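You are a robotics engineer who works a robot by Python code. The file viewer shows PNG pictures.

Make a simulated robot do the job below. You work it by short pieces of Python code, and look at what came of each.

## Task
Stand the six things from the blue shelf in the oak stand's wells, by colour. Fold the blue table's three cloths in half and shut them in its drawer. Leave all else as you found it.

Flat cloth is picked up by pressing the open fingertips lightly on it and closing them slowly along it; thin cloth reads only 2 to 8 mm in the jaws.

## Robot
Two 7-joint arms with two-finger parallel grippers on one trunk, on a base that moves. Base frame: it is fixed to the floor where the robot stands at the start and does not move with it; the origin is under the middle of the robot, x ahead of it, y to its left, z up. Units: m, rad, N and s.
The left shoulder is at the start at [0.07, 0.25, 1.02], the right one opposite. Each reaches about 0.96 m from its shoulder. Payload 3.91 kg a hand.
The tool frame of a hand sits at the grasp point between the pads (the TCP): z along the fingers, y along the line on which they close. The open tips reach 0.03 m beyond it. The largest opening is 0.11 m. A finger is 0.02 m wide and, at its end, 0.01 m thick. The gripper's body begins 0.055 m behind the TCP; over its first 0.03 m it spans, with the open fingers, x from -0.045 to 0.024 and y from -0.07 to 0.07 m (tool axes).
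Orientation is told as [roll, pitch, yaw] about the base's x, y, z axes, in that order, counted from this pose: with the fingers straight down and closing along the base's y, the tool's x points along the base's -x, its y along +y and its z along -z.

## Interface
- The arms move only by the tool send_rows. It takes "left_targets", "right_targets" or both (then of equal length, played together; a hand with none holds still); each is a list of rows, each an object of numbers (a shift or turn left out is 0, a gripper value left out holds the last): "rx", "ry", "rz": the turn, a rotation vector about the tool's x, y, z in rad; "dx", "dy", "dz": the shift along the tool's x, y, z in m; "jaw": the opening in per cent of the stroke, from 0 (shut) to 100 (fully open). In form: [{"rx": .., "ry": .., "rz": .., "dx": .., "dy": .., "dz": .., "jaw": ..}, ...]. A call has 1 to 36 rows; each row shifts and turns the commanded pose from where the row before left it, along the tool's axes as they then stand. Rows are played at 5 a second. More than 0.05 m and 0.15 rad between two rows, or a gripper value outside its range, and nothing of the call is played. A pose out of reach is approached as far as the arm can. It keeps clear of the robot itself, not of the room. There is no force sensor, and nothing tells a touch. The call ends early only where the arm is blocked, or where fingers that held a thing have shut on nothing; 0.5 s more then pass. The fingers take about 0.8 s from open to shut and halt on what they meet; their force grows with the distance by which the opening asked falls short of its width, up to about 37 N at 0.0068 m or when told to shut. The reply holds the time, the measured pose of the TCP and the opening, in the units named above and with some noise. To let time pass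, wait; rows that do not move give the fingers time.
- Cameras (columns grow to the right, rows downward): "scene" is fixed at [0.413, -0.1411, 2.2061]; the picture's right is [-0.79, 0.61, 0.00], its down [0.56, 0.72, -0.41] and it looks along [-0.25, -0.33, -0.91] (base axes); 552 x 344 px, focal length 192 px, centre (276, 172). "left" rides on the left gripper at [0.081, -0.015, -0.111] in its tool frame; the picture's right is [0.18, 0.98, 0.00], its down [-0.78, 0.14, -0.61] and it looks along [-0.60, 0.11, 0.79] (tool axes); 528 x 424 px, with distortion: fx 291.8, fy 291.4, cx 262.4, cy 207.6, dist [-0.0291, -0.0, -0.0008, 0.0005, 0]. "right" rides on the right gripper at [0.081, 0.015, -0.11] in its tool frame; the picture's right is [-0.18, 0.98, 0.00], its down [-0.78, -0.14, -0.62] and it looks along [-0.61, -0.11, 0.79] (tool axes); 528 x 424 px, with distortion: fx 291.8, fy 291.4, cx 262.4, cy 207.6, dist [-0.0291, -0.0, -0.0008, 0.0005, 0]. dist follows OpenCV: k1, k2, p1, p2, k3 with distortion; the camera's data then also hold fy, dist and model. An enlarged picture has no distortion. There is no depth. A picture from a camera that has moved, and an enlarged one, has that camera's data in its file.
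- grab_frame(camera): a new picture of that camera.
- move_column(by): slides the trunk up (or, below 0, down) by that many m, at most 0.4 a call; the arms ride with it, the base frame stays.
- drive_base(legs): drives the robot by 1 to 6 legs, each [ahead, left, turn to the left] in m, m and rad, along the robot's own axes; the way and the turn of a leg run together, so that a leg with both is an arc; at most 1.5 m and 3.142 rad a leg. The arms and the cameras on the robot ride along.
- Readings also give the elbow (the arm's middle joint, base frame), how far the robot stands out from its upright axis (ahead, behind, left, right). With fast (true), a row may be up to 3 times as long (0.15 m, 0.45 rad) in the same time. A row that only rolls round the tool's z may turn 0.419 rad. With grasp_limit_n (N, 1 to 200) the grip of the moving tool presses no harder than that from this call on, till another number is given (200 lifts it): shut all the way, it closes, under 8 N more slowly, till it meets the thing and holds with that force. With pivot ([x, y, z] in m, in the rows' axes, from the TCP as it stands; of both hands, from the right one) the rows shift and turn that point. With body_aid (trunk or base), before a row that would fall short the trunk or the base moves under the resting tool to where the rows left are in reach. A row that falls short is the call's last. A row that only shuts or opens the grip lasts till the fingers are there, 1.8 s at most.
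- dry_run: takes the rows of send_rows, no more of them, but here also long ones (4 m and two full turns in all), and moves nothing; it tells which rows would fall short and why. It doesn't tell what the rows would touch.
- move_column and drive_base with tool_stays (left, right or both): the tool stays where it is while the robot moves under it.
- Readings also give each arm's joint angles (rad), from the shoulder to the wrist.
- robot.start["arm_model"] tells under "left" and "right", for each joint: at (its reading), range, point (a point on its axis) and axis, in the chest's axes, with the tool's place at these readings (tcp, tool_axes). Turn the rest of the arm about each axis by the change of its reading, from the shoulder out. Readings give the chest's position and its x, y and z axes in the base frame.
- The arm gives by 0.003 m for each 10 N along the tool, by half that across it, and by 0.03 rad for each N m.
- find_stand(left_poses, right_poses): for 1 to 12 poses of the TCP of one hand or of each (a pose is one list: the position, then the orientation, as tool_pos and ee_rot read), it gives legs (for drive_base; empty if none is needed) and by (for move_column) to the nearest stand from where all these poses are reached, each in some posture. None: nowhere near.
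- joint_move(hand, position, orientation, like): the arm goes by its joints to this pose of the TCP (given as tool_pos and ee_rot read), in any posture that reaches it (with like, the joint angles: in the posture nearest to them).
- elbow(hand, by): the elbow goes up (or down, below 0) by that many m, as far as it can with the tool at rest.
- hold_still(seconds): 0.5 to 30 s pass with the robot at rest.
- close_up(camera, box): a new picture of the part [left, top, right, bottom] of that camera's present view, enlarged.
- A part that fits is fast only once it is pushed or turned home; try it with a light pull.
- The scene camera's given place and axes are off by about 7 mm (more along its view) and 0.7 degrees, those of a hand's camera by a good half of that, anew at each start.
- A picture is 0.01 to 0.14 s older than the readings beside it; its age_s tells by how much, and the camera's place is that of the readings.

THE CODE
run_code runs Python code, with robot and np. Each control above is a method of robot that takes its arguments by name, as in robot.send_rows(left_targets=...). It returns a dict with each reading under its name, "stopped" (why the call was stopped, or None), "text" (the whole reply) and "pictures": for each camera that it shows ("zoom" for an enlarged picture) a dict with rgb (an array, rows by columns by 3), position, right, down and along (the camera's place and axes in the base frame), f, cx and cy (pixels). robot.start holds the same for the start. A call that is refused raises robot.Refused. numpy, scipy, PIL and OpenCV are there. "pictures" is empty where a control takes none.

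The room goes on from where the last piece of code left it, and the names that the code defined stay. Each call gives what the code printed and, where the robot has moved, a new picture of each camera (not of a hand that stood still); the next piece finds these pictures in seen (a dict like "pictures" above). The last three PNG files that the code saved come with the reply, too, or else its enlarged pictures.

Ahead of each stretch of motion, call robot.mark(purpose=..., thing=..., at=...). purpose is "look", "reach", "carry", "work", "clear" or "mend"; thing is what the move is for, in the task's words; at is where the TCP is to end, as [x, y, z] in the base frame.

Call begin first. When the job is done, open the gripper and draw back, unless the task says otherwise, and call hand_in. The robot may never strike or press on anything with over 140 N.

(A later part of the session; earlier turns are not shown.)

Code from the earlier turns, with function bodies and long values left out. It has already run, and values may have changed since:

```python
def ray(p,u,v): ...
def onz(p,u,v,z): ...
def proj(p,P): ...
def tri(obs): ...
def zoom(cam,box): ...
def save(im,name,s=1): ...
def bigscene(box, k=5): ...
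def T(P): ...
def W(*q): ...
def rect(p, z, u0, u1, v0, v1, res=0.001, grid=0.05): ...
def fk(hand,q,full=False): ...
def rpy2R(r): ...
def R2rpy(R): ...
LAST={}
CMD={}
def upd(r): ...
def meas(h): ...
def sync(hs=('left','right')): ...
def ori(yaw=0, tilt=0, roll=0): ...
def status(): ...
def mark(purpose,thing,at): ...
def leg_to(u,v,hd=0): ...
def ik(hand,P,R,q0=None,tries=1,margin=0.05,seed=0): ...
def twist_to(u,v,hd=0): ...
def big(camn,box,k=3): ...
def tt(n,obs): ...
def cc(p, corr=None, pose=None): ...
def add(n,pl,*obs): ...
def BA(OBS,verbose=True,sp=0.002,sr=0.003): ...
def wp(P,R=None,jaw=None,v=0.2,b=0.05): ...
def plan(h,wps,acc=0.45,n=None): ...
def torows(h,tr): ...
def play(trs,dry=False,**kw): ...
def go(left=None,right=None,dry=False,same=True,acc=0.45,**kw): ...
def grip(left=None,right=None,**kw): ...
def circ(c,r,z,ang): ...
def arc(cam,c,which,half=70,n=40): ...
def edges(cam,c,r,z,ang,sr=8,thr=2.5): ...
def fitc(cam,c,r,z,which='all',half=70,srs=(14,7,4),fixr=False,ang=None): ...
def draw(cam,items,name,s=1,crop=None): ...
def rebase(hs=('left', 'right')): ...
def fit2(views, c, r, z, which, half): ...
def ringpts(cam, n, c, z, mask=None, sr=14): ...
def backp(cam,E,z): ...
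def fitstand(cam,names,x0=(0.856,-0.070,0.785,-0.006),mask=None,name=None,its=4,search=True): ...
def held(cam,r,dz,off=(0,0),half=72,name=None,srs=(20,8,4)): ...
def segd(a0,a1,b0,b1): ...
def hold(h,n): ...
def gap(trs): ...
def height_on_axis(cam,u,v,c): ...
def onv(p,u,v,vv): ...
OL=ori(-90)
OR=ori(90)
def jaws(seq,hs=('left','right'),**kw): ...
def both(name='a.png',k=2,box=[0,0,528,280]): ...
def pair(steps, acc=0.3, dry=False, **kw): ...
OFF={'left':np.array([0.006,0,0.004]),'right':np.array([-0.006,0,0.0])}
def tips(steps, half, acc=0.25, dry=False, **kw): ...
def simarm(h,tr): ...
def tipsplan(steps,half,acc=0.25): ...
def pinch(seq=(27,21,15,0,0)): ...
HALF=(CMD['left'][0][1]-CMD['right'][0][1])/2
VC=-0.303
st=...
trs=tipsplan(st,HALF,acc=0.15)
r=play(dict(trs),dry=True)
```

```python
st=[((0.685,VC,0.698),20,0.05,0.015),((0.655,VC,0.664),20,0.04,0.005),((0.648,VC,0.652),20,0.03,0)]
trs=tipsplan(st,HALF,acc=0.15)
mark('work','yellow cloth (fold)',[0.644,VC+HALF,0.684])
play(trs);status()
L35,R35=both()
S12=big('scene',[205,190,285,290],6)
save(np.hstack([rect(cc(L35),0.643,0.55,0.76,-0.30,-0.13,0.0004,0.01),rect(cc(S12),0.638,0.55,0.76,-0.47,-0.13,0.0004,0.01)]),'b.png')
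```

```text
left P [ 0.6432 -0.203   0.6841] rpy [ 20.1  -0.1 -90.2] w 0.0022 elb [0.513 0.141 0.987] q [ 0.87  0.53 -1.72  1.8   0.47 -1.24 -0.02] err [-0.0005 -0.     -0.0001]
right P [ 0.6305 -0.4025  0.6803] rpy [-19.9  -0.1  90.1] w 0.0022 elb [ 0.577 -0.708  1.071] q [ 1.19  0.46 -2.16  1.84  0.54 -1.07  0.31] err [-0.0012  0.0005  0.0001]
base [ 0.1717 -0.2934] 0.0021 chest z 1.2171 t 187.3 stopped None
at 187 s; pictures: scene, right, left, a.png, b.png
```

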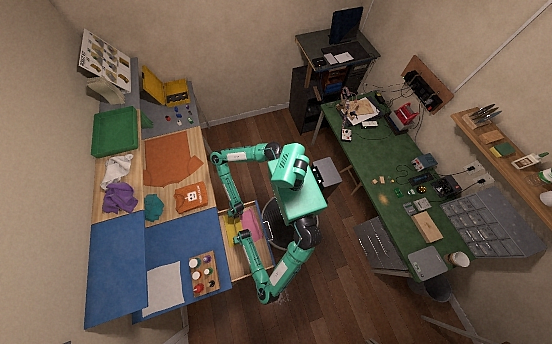

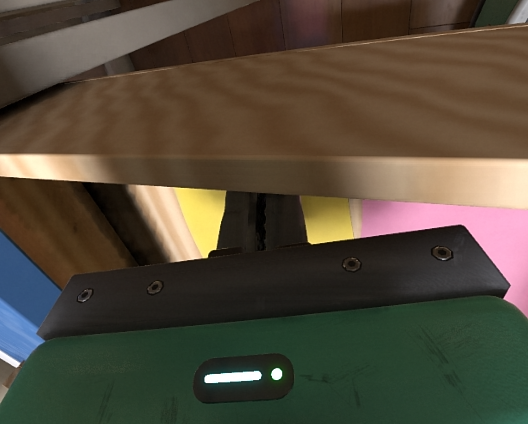

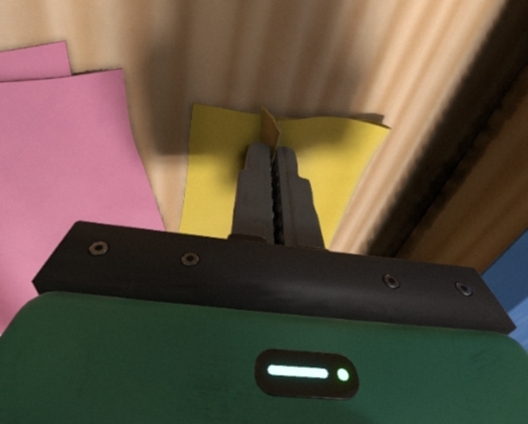

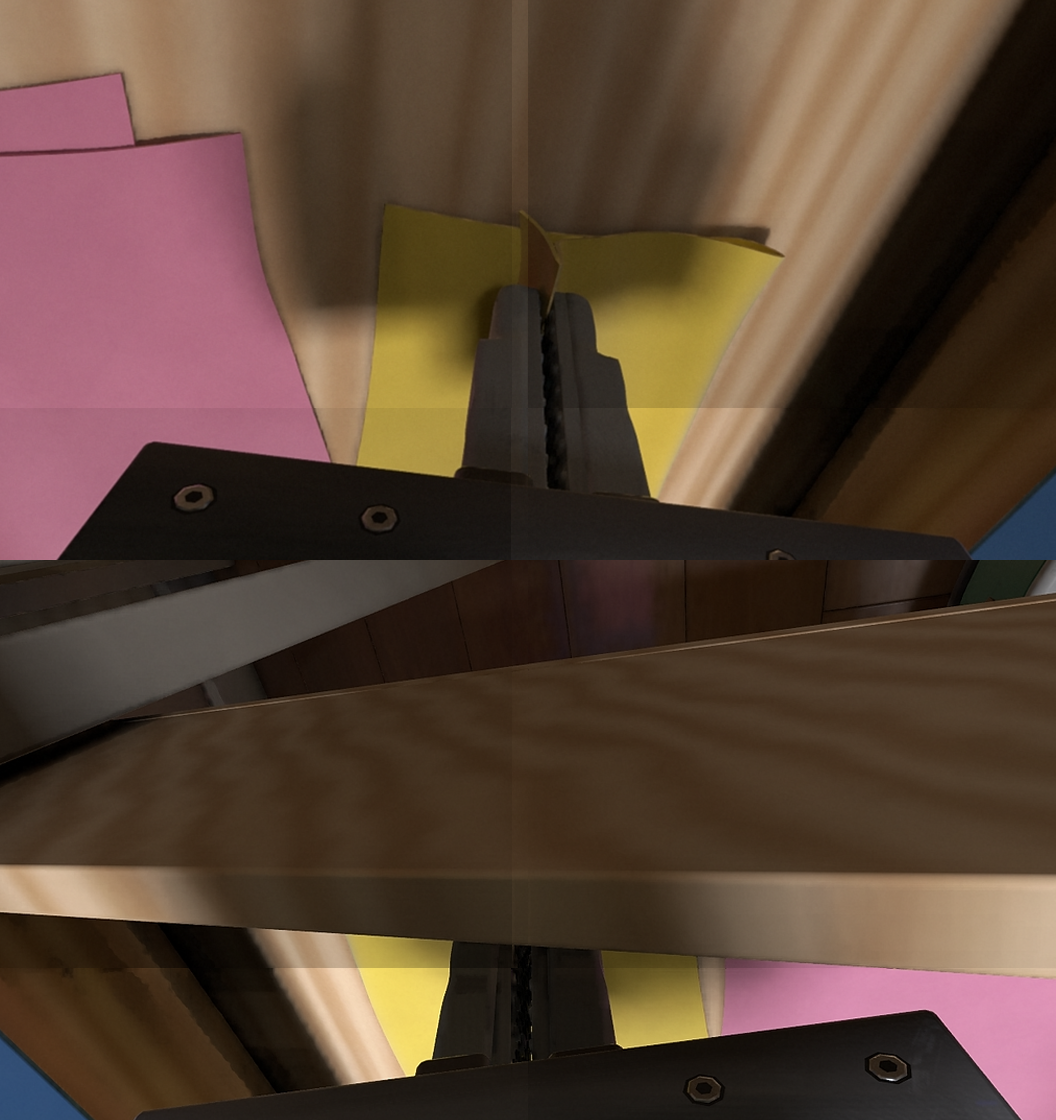

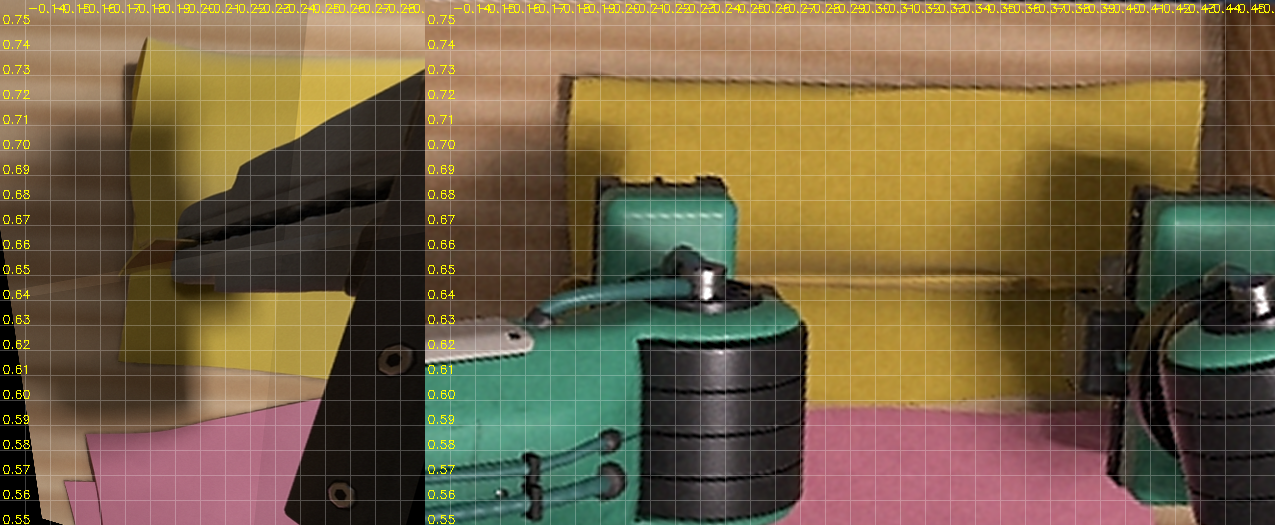

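```python
mark('clear','yellow cloth',[0.63,VC+HALF,0.86])
st=[((0.647,VC,0.655),17,0.02,0.001,10),((0.632,VC,0.660),10,0.03,0.004,34),((0.622,VC,0.70),5,0.08,0.02),((0.64,VC,0.83),0,0.15,0)]
trs=tipsplan(st,HALF,acc=0.25)
print([round(x[2]) for x in trs['left']])
play(trs);status()
L36=big('left',[0,0,528,280],2);R36=big('right',[0,0,528,280],2)
save(np.hstack([rect(cc(L36),0.643,0.43,0.77,-0.47,-0.12,0.0005),rect(cc(R36),0.639,0.43,0.77,-0.47,-0.12,0.0005)]),'a.png')
```

```text
[2, 5, 7, 9, 12, 16, 20, 23, 27, 30, 34, 34, 34, 34, 34, 34, 34, 34, 34, 34]
left P [ 0.6454 -0.2026  0.8636] rpy [  0.3   0.1 -90. ] w 0.0378 elb [0.556 0.157 1.076] q [ 1.13  0.58 -1.52  1.97  1.14 -1.54 -0.18] err [-0.0006  0.0004 -0.0004]
right P [ 0.6331 -0.4029  0.8597] rpy [ 0.1 -0.1 90. ] w 0.037 elb [ 0.59  -0.741  1.2  ] q [ 1.52  0.56 -2.01  2.01  1.32 -1.17 -0.06] err [-0.0009  0.0001 -0.0003]
base [ 0.1717 -0.2934] 0.0021 chest z 1.2239 t 191.8 stopped None
at 192 s; pictures: scene, right, left, a.png
```

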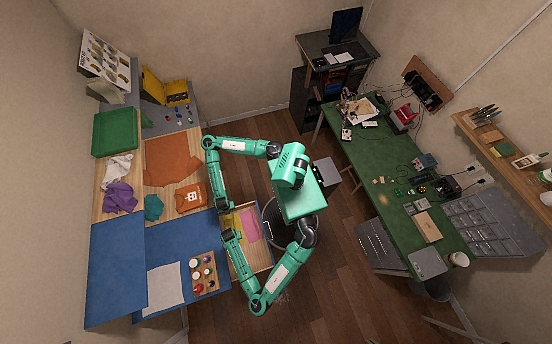

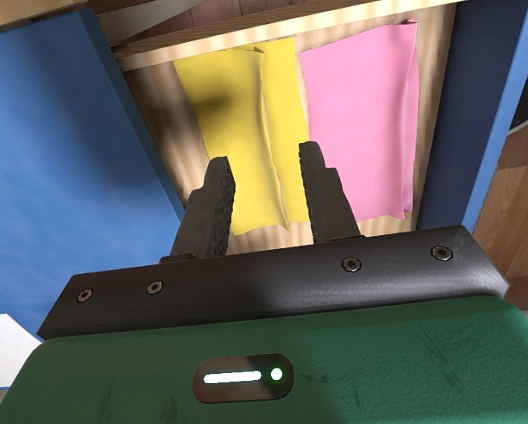

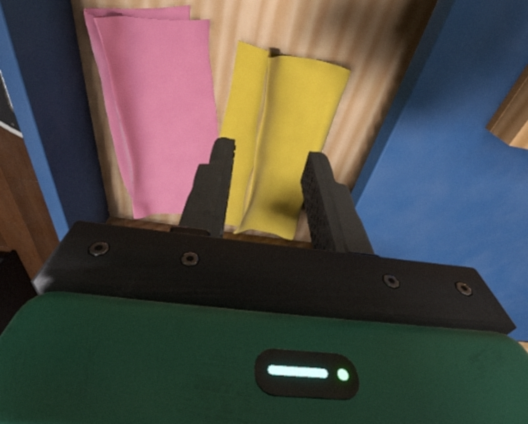

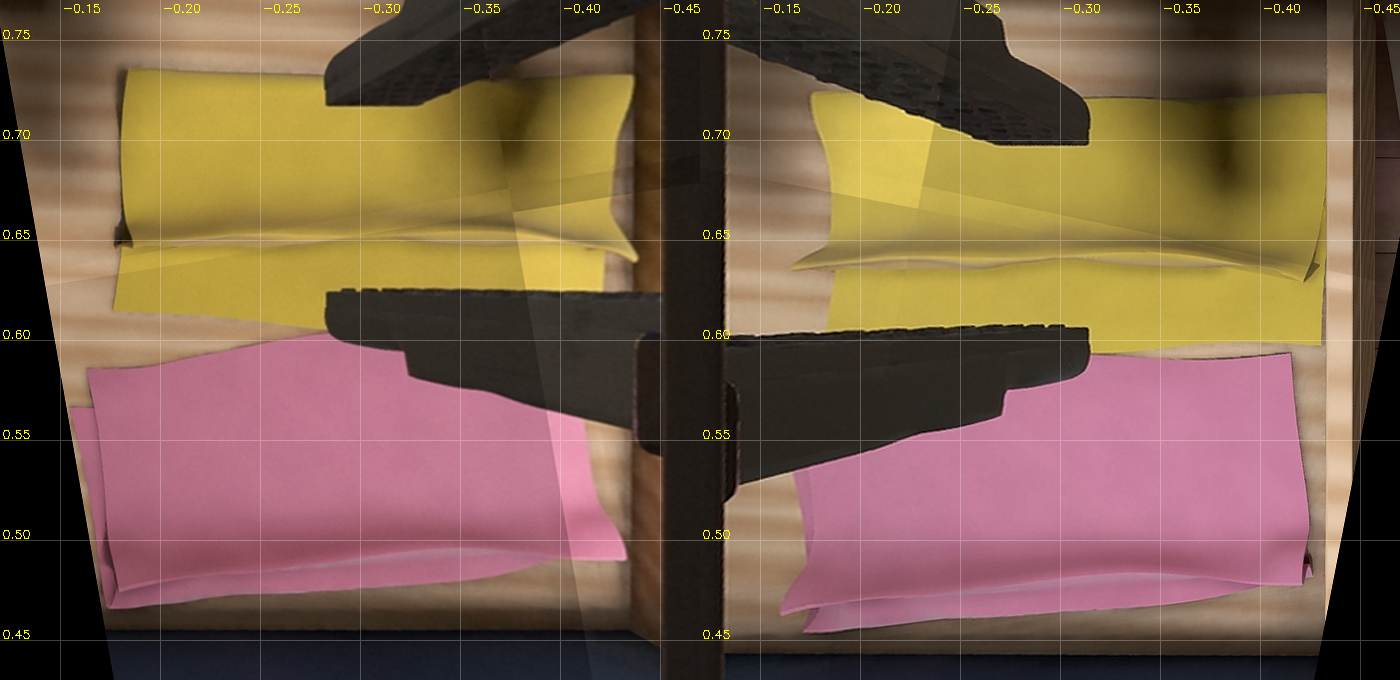

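```python
a=zoom('left',[230,20,330,100]);b=zoom('right',[210,15,310,95]);c=zoom('left',[200,180,300,260]);d=zoom('right',[230,170,330,250])
save(np.vstack([np.hstack([a['rgb'],b['rgb']]),np.hstack([c['rgb'],d['rgb']])]),'a.png',1.3)
a['name']=c['name']='left';b['name']=d['name']='right';ZZ=(a,b,c,d)
```

```text
at 192 s; pictures: a.png
```

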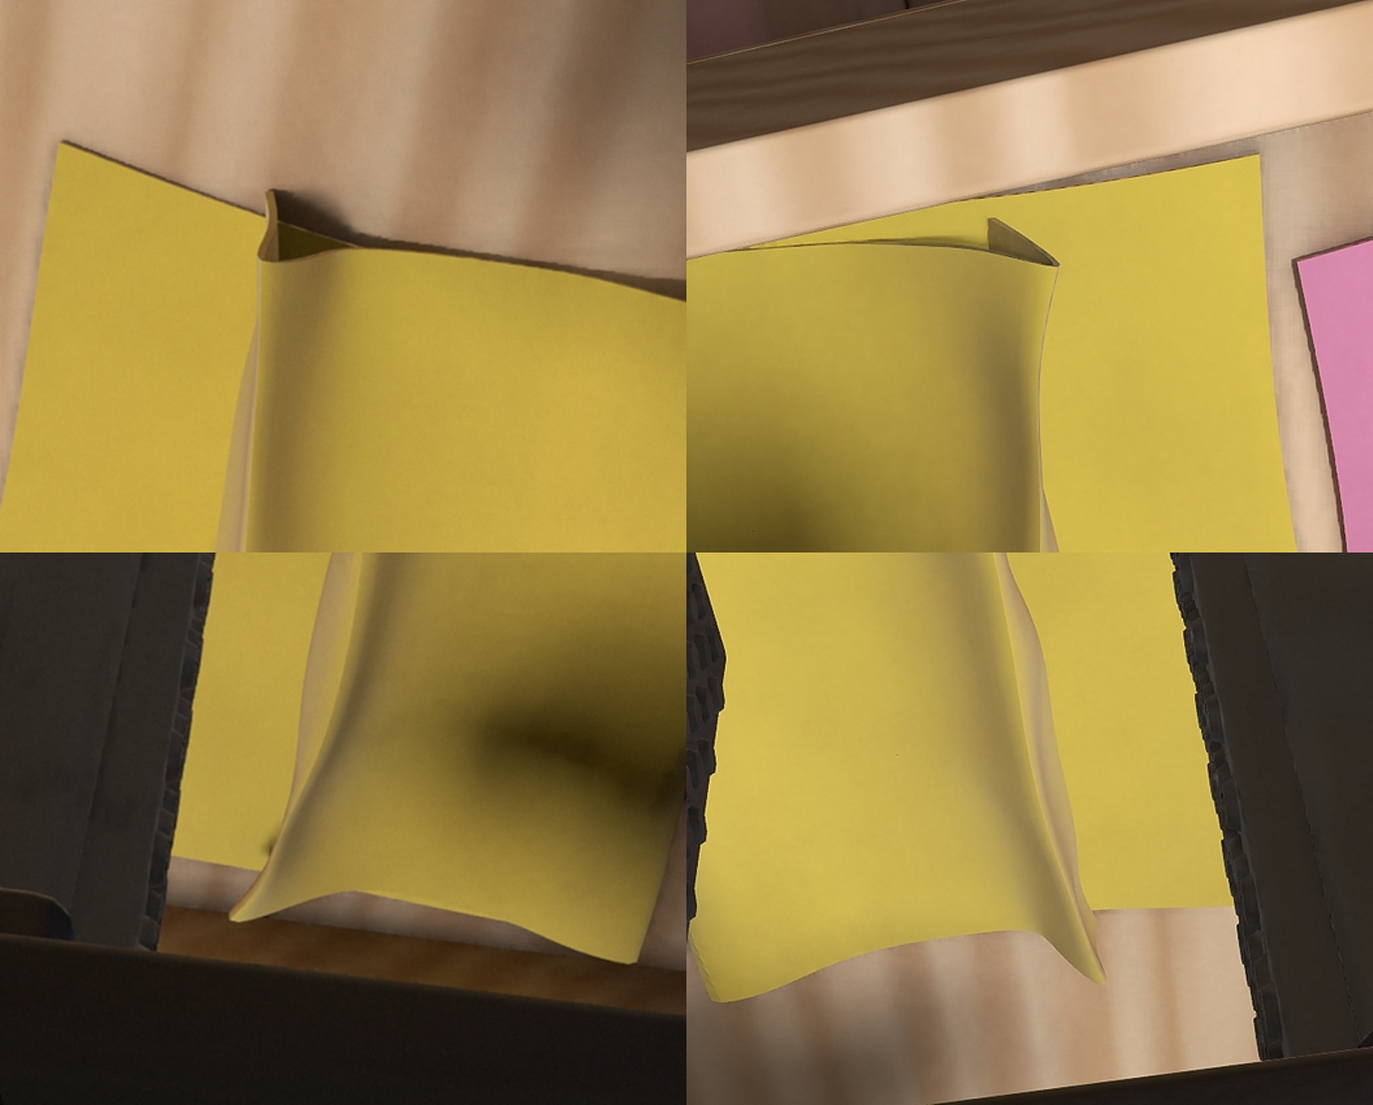

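```python
def shifted(cam,h):
    q=cc(cam);q['position']=q['position']-W(OFF[h]);return q
a,b,c,d=ZZ;A_,B_,C_,D_=shifted(a,'left'),shifted(b,'right'),shifted(c,'left'),shifted(d,'right')
tt('crest L',[(A_,262/1.3,258/1.3),(D_,(1103-686.4)/1.3,(983-551.2)/1.3)])
tt('crest R',[(B_,(1058-686.4)/1.3,265/1.3),(C_,232/1.3,(920-551.2)/1.3)])
print('foot L',T(onz(A_,272/1.3,190/1.3,0.638)),'low corner L',T(onz(A_,62/1.3,141/1.3,0.638)))
print('foot R',T(onz(B_,(990-686.4)/1.3,219/1.3,0.640)),'low corner R',T(onz(B_,(1259-686.4)/1.3,154/1.3,0.638)))
for q in [(255,330),(250,420),(247,520)]: print('crest',T(onz(A_,q[0]/1.3,q[1]/1.3,0.657)))
for q in [(1042,330),(1039,420),(1040,500)]: print('crest',T(onz(B_,(q[0]-686.4)/1.3,q[1]/1.3,0.657)))
```

```text
crest L [ 0.6402 -0.1828  0.6585] [0.0001, 0.0001]
crest R [ 0.6341 -0.4243  0.6545] [0.0002, 0.0002]
foot L [ 0.641  -0.1773  0.638 ] low corner L [ 0.6094 -0.1763  0.638 ]
foot R [ 0.6436 -0.4295  0.64  ] low corner R [ 0.6032 -0.4299  0.638 ]
crest [ 0.641  -0.1926  0.657 ]
crest [ 0.6425 -0.205   0.657 ]
crest [ 0.6447 -0.2195  0.657 ]
crest [ 0.6382 -0.4169  0.657 ]
crest [ 0.641  -0.4049  0.657 ]
crest [ 0.643  -0.3936  0.657 ]
at 192 s; pictures: none, as the robot has not moved
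```

```python
mark('mend','yellow cloth (upper edge)',[0.652,VC+HALF,0.68])
st=[((0.646,VC,0.69),0,0.15,0.015),((0.646,VC,0.645),0,0.06,0)]
play(tipsplan(st,HALF));status()
pinch((26,17,0,0,0));print(LAST['left_width'],LAST['right_width'])
if min(LAST['left_width'],LAST['right_width'])>0.001:
    play(tipsplan([((0.646,VC,0.682),0,0.05,0)],HALF));status()
a,b=both(box=[130,40,420,240],k=3)
```

```text
left P [ 0.6517 -0.203   0.6791] rpy [  0.2   0.2 -90.1] w 0.0378 elb [0.531 0.125 0.995] q [ 0.92  0.49 -1.64  1.64  0.94 -1.26 -0.29] err [-0.0003 -0.      0.0001]
right P [ 0.6398 -0.4033  0.6747] rpy [ 0.1 -0.3 90.1] w 0.037 elb [ 0.586 -0.699  1.085] q [ 1.23  0.44 -2.11  1.68  1.11 -0.96 -0.11] err [-0.0002 -0.0003 -0.0003]
base [ 0.1717 -0.2934] 0.0021 chest z 1.2164 t 194.4 stopped None
0.0025 0.0025
left P [ 0.652  -0.2036  0.7165] rpy [ -0.    0.2 -90. ] w 0.0025 elb [0.535 0.134 1.01 ] q [ 0.96  0.51 -1.62  1.72  0.97 -1.33 -0.27] err [-0.     -0.0006  0.0005]
right P [ 0.6393 -0.4023  0.712 ] rpy [-0.2 -0.1 90.1] w 0.0025 elb [ 0.592 -0.708  1.11 ] q [ 1.3   0.46 -2.1   1.76  1.14 -1.   -0.08] err [-0.0007  0.0007 -0.    ]
base [ 0.1717 -0.2934] 0.0021 chest z 1.2172 t 197.3 stopped None
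at 197 s; pictures: scene, right, left, a.png
```

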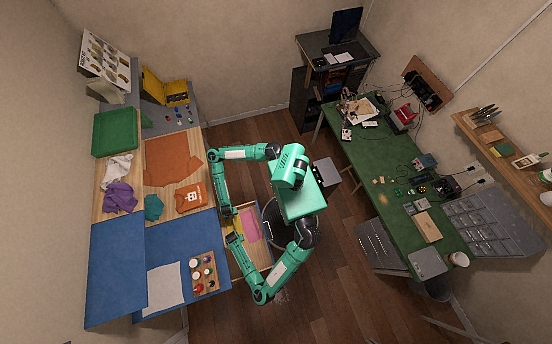

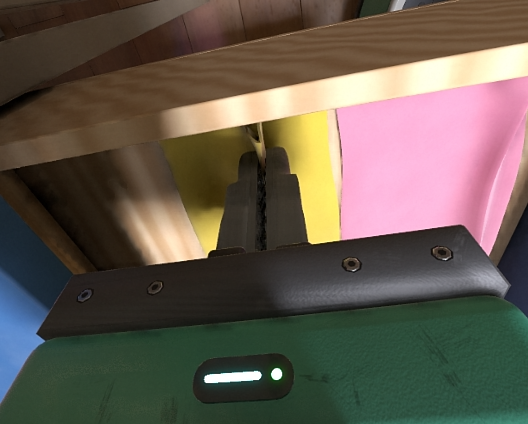

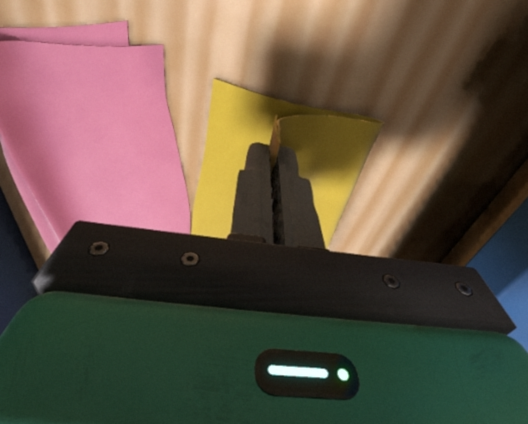

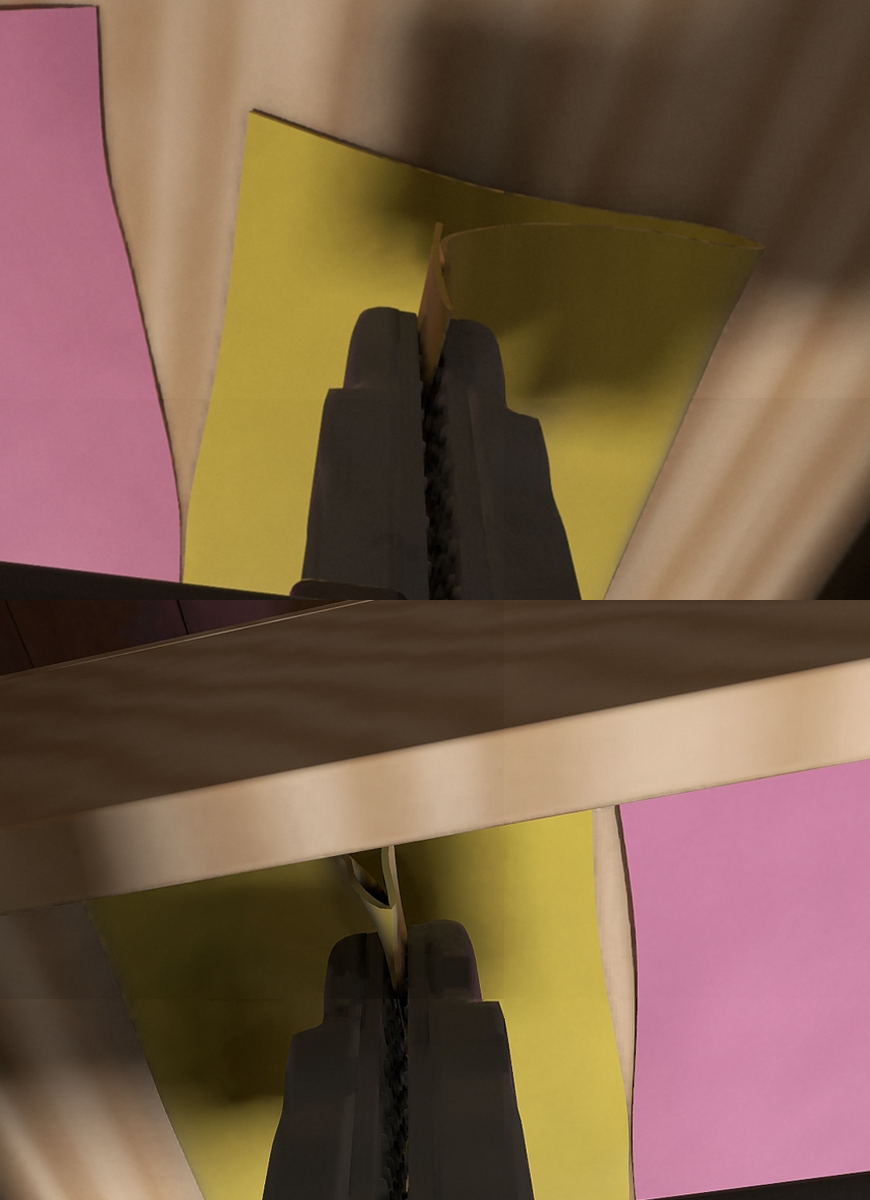

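```python
c=shifted(a,'left');print('low corner',T(onz(c,251,110,0.638)),'fold',T(onz(c,765,246,0.646)))
grip(50,50);status()
a,b=both(box=[100,20,450,240],k=2.5)
```

```text
low corner [ 0.6097 -0.1774  0.638 ] fold [ 0.7177 -0.1835  0.646 ]
left P [ 0.6516 -0.2029  0.7164] rpy [ -0.1   0.2 -90.1] w 0.0549 elb [0.535 0.134 1.01 ] q [ 0.96  0.51 -1.62  1.72  0.97 -1.33 -0.28] err [-0.0004  0.0001  0.0004]
right P [ 0.6395 -0.4026  0.7122] rpy [-0.1 -0.1 90.1] w 0.0546 elb [ 0.592 -0.708  1.11 ] q [ 1.3   0.46 -2.1   1.76  1.14 -1.   -0.08] err [-0.0005  0.0004  0.0002]
base [ 0.1717 -0.2934] 0.0021 chest z 1.2172 t 198.2 stopped None
at 198 s; pictures: scene, right, left, a.png
```

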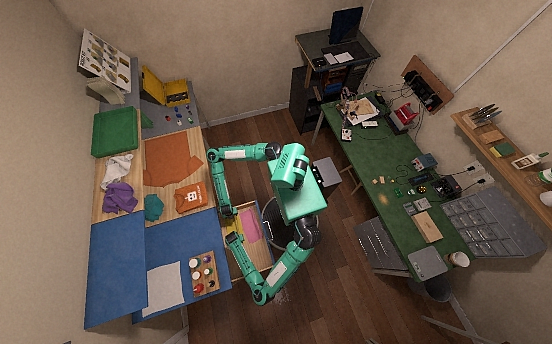

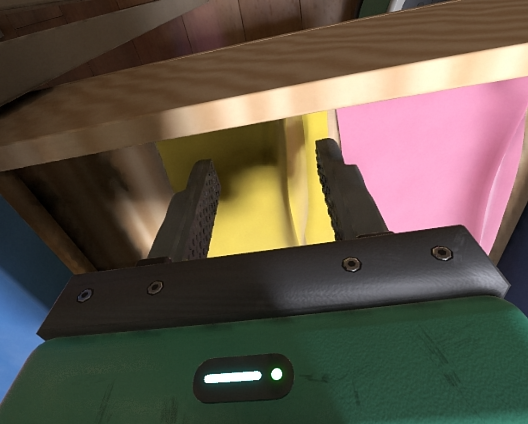

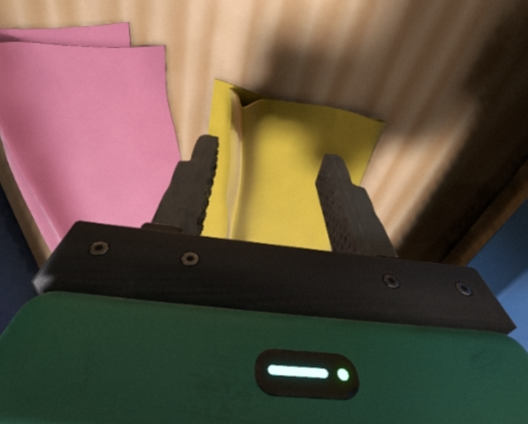

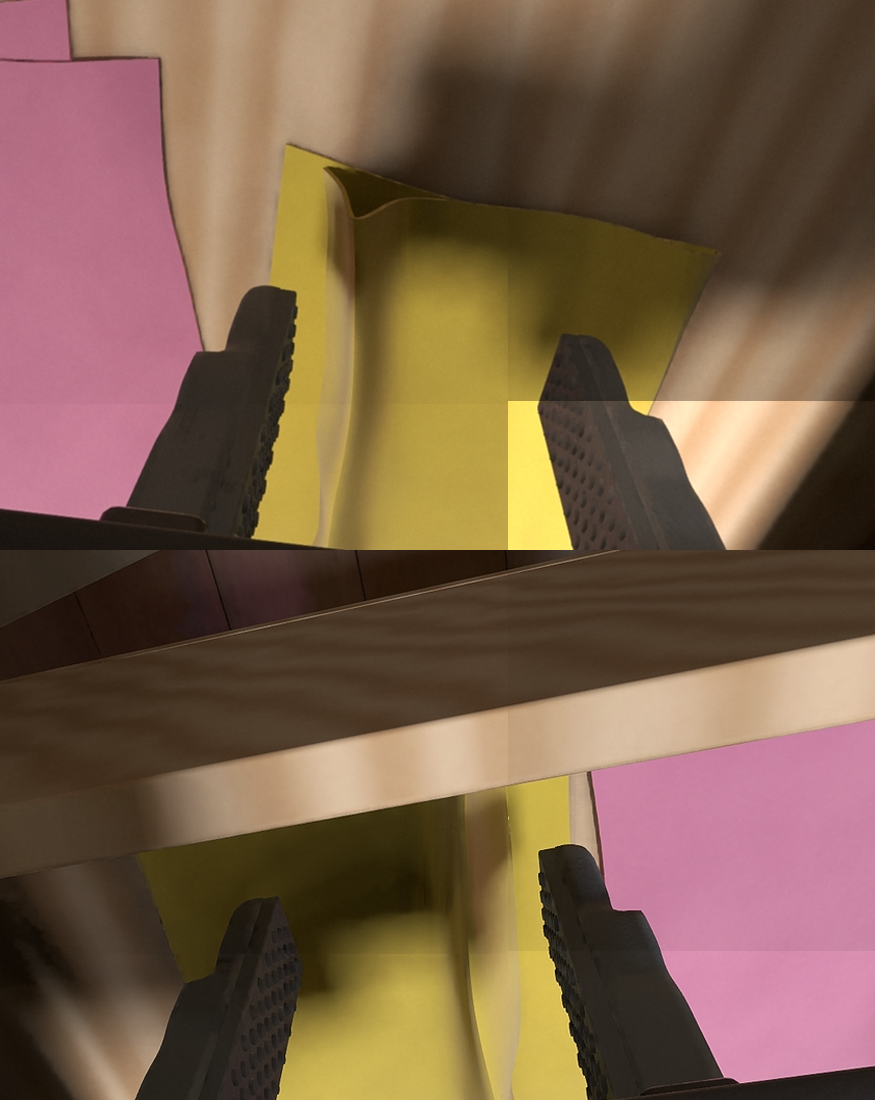

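```python
mark('clear','yellow cloth',[0.67,-0.186,0.96])
lw=[wp((0.655,-0.2,0.80),b=0.04),wp((0.67,-0.186,0.96),OL,jaw=31)]
rw=[wp((0.643,-0.40,0.80),b=0.04),wp((0.66,-0.386,0.956),OR,jaw=31)]
go(lw,rw);status()
L37=big('left',[0,0,528,280],2);R37=big('right',[0,0,528,280],2);S13=big('scene',[205,190,285,290],6)
save(np.hstack([rect(cc(L37),0.643,0.43,0.77,-0.47,-0.12,0.0005),rect(cc(R37),0.639,0.43,0.77,-0.47,-0.12,0.0005)]),'a.png')
mark('reach','white cloth',[1.03,0.027,0.82])
upd(robot.drive_base(legs=[twist_to(0.37,-0.08)]));sync();status()
```

```text
left P [ 0.6696 -0.1859  0.9604] rpy [  0.1  -0.2 -90. ] w 0.035 elb [0.566 0.17  1.122] q [ 1.26  0.61 -1.4   2.    1.34 -1.66 -0.22] err [-0.0004  0.0001  0.0004]
right P [ 0.6598 -0.3858  0.9562] rpy [ 0.  -0.1 89.8] w 0.0356 elb [ 0.592 -0.736  1.25 ] q [ 1.67  0.55 -1.89  2.01  1.53 -1.29 -0.12] err [-0.0002  0.0002  0.0002]
base [ 0.1717 -0.2934] 0.0021 chest z 1.2209 t 200.5 stopped None
left P [0.8692 0.0243 0.9597] rpy [  0.1  -0.1 -90.2] w 0.035 elb [0.767 0.38  1.122] q [ 1.26  0.61 -1.4   2.    1.33 -1.66 -0.22] err [0. 0. 0.]
right P [ 0.8577 -0.1762  0.9557] rpy [-0.  -0.1 89.4] w 0.0356 elb [ 0.788 -0.527  1.25 ] q [ 1.67  0.55 -1.89  2.01  1.53 -1.29 -0.12] err [0. 0. 0.]
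base [ 0.3715 -0.0823] -0.0049 chest z 1.2207 t 202.9 stopped None
at 203 s; pictures: scene, right, left, a.png
```

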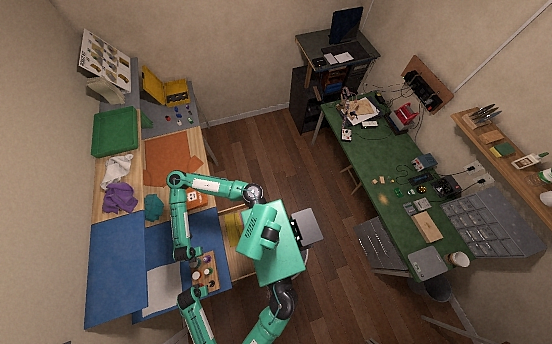

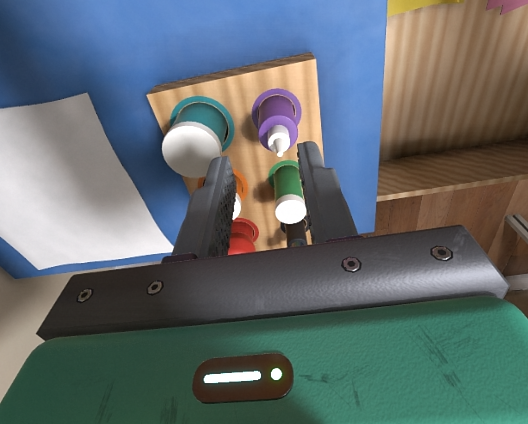

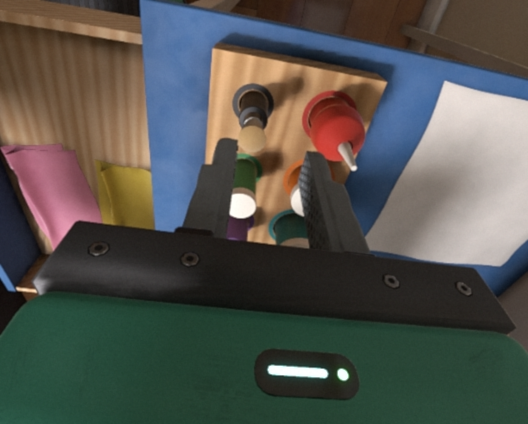

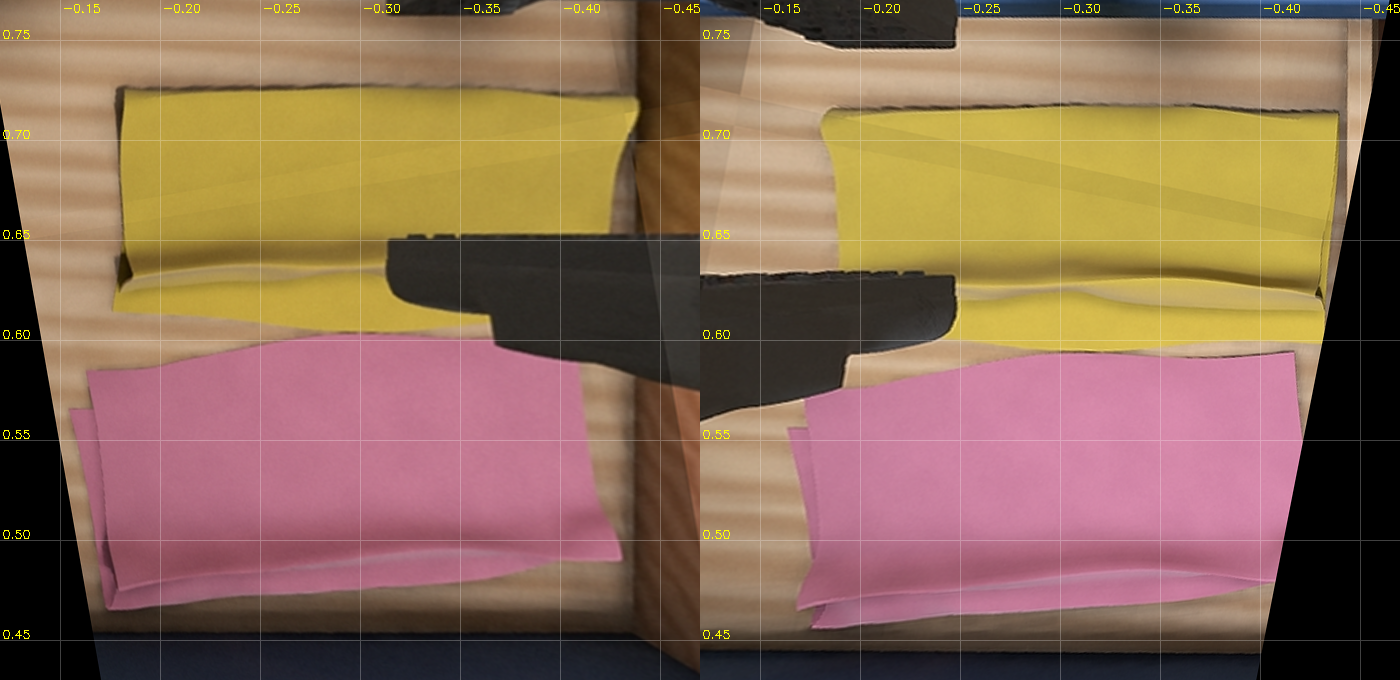

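```python
L38=big('left',[200,0,528,280],3);R38=big('right',[0,0,330,280],3)
save(np.hstack([rect(cc(L38),0.763,0.9,1.2,-0.08,0.09,0.0004,0.01),rect(cc(R38),0.758,0.9,1.2,-0.24,-0.07,0.0004,0.01)]),'a.png')
c=cc(L38);print('nozzle',height_on_axis(c,(353-200)*3,167*3,(0.9375,0.005)))
```

```text
nozzle [0.937  0.0046 0.884 ]
at 203 s; pictures: a.png
```

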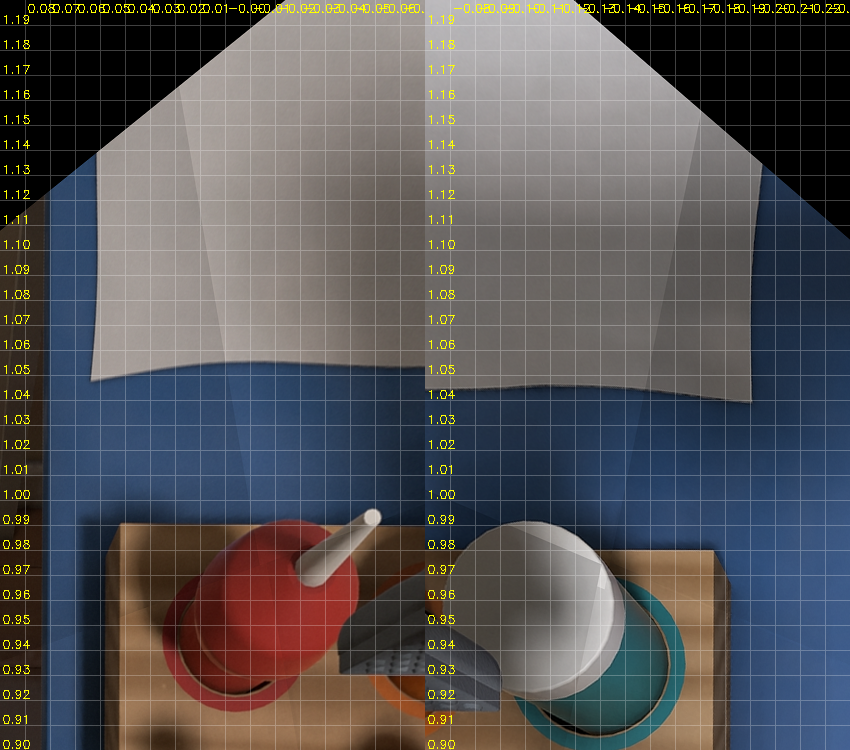

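```python
def boxd(q,lo,hi): return np.linalg.norm(np.maximum(np.maximum(np.array(lo)-q,q-np.array(hi)),0))
def clear(tr,h):
    off=OFF[h];out=[]
    shelf=[np.array([1.08,v,z])+off for v in np.arange(-0.5,0.004,0.01) for z in(1.069,1.085)]
    bots=[np.array(p)+off for p in[(0.935,0.004,0.884),(0.954,0.004,0.83),(0.945,0.004,0.85),(0.956,-0.147,0.841),(0.953,-0.071,0.827),(0.855,-0.146,0.868),(0.855,0.004,0.862),(0.855,-0.071,0.85)]]
    P0,R0_=CMD[h];pts=[]
    for p,R,j in tr:
        for t in(0.25,0.5,0.75,1): pts.append((P0+(p-P0)*t,R))
        P0=p
    for p,R in pts:
        ds=[]
        for S_ in(shelf,bots):
            d=1
            for q in S_:
                l=R.T@(q-p);d=min(d,boxd(l,(-0.045,-0.07,-0.125),(0.03,0.07,-0.055)),boxd(l,(-0.012,-0.045,-0.055),(0.012,0.045,0.03)),boxd(l,(0,0,-0.19),(0,0,-0.125))-0.052)
            ds.append(d)
        out.append(ds)
    return np.min(out,0).round(3)
def down(U0,V0,z0,du):
    return [wp((0.99+du,V0,0.955),b=0.025,v=0.15),wp((1.008+du,V0,0.87),b=0.02,v=0.12),wp((1.04+du,V0,z0+0.022),b=0.015,v=0.1),wp((U0,V0,z0+0.015),v=0.08,b=0.006),wp((U0,V0,z0),v=0.03)]
lw=down(1.0775,0.027,0.7905,0);rw=down(1.0675,-0.1745,0.7855,-0.01)
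lw[0]['R']=OL;rw[0]['R']=OR
tl=plan('left',lw);tr=plan('right',rw);cl=[clear(tl,'left'),clear(tr,'right')];print(cl)
print(simarm('left',tl)[-1],simarm('right',tr)[-1])
r=go(lw,rw,dry=True)
if 'every row is in reach' in r['text'] and np.min(cl)>0.012:
    mark('reach','white cloth',[1.0775,0.027,0.791])
    go(lw,rw);status()
    a,b=both(box=[130,60,400,240],k=3)
```

```text
[array([0.027, 0.013]), array([0.02 , 0.016])]
(np.float64(4.209395410538955e-07), array([ 1.1613,  0.2847, -1.4698,  1.0199,  1.239 , -1.3538, -0.8118]), array([0.8035, 0.261 , 1.0665]), array([1.0776, 0.027 , 0.9805])) (np.float64(4.1933129812199443e-07), array([ 1.3546,  0.2341, -1.8977,  1.0281,  1.5797, -1.1384, -0.7511]), array([ 0.8236, -0.4066,  1.1303]), array([ 1.0675, -0.1746,  0.9755]))
18 rows; dry: every row is in reach
left P [1.0769 0.0258 0.7933] rpy [ -0.1   0.1 -90.2] w 0.0336 elb [0.8   0.262 1.068] q [ 1.16  0.29 -1.46  1.04  1.23 -1.36 -0.81] err [-0.0006 -0.0012  0.0028]
right P [ 1.0662 -0.1743  0.7882] rpy [-0.1  0.2 90.2] w 0.0322 elb [ 0.822 -0.411  1.133] q [ 1.36  0.24 -1.89  1.05  1.57 -1.15 -0.74] err [-0.0013  0.0002  0.0027]
base [ 0.3715 -0.0824] -0.0049 chest z 1.2204 t 207.0 stopped None
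at 207 s; pictures: scene, right, left, a.png
```

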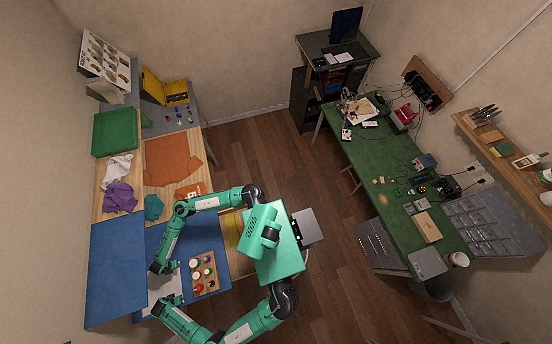

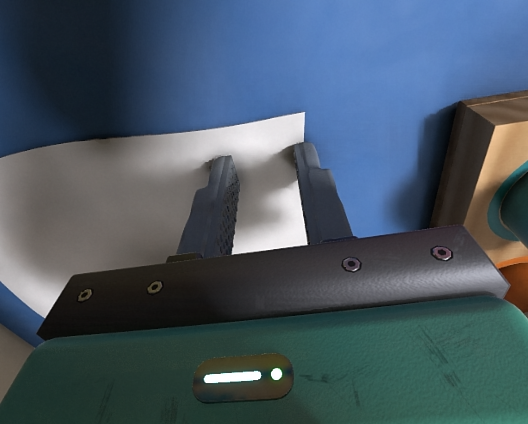

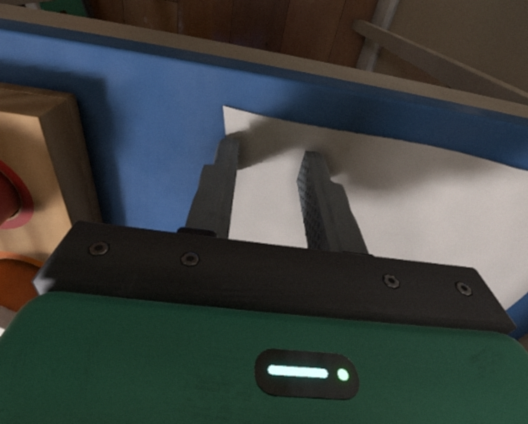

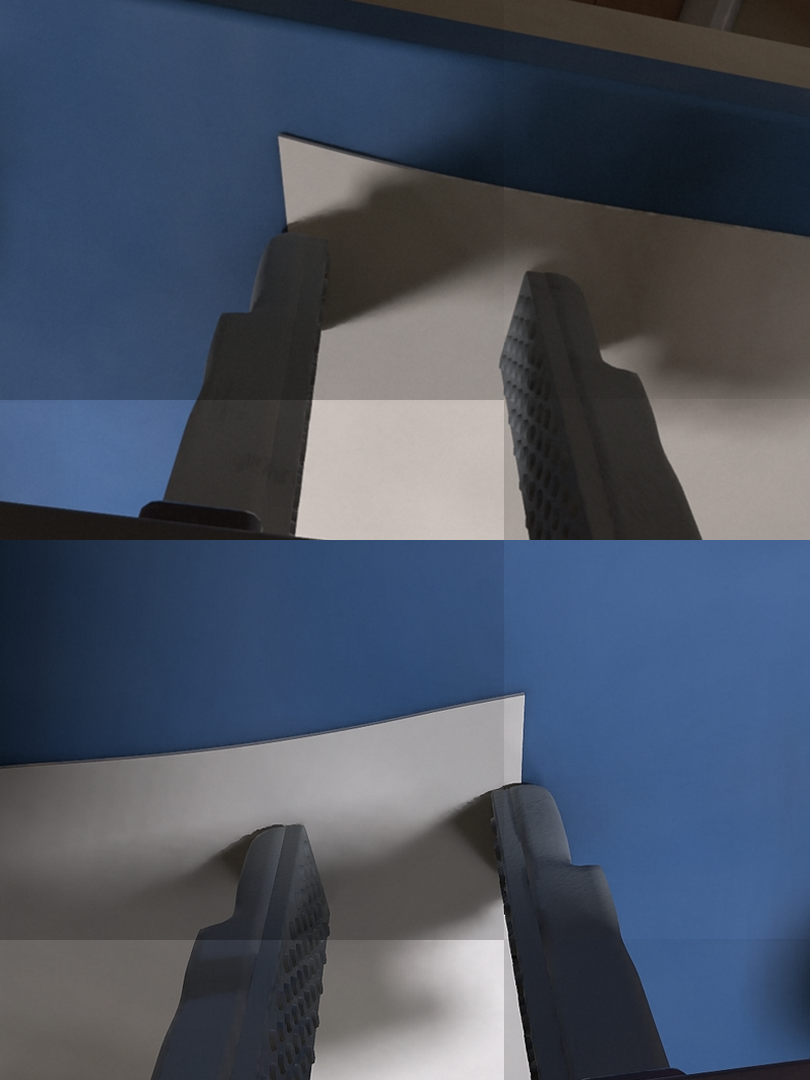

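```python
pinch((25,21,17,13,0,0,0));status()
a,b=both(box=[130,60,400,240],k=3)
HALF=(CMD['left'][0][1]-CMD['right'][0][1])/2;VC=(CMD['left'][0][1]+CMD['right'][0][1])/2
st=[((1.066,VC,0.776),0,0.05,0.006),((1.038,VC,0.783),0,0.08,0.012),((1.003,VC,0.842),0,0.1,0.02),((0.985,VC,0.93),0,0.12,0.03),((0.975,VC,1.115),0,0.13,0)]
trs=tipsplan(st,HALF);print(clear(trs['left'],'left'),clear(trs['right'],'right'))
r=play(dict(trs),dry=True)
```

```text
left P [1.0779 0.0255 0.7934] rpy [  0.2  -0.1 -90.2] w 0.0053 elb [0.801 0.263 1.068] q [ 1.16  0.3  -1.46  1.04  1.23 -1.36 -0.81] err [ 0.0004 -0.0015  0.0036]
right P [ 1.0677 -0.1741  0.7886] rpy [-0.2 -0.3 90.2] w 0.0064 elb [ 0.821 -0.412  1.132] q [ 1.36  0.24 -1.89  1.05  1.57 -1.14 -0.74] err [0.0002 0.0004 0.0038]
base [ 0.3715 -0.0824] -0.0049 chest z 1.2204 t 214.2 stopped None
[0.021 0.015] [0.018 0.016]
20 rows; dry: every row is in reach
at 214 s; pictures: scene, right, left, a.png
```

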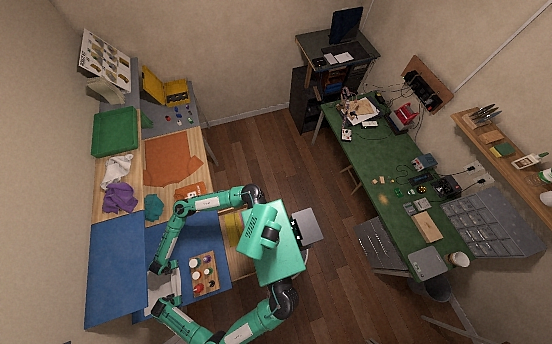

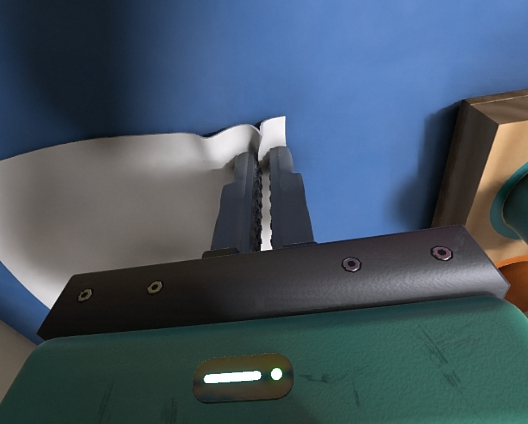

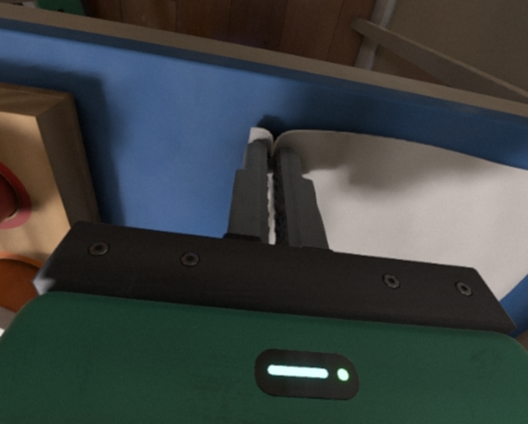

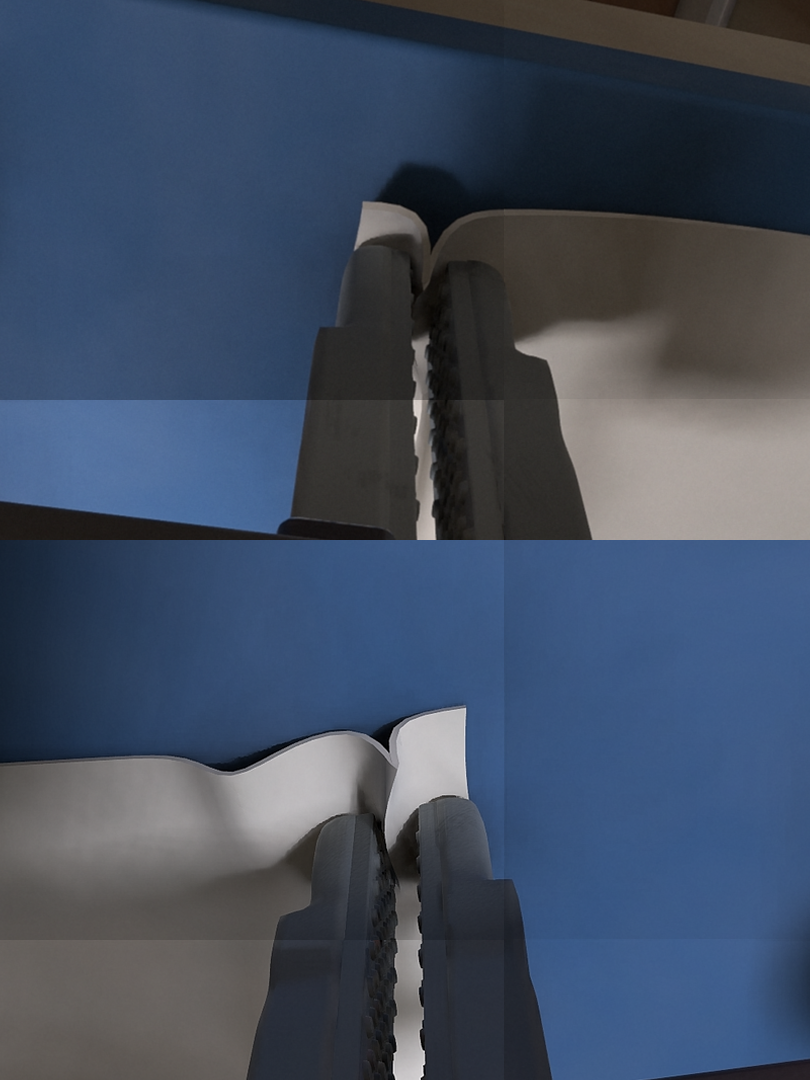

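```python
mark('carry','white cloth',[0.98,0.027,1.15])
play(trs);status()
a,b=both()
```

```text
left P [0.9814 0.0262 1.1487] rpy [ -0.1  -0.1 -90.1] w 0.002 elb [0.801 0.342 1.256] q [ 1.66  0.5  -1.38  1.61  1.65 -1.8  -0.45] err [ 0.0004 -0.0008 -0.0003]
right P [ 0.9683 -0.1744  1.1457] rpy [-0.2 -0.3 90.2] w 0.0022 elb [ 0.784 -0.501  1.335] q [ 1.89  0.48 -1.71  1.63  1.85 -1.56 -0.45] err [-0.0007  0.0001  0.0007]
base [ 0.3715 -0.0824] -0.0049 chest z 1.2218 t 218.7 stopped None
at 220 s; pictures: scene, right, left, a.png
```

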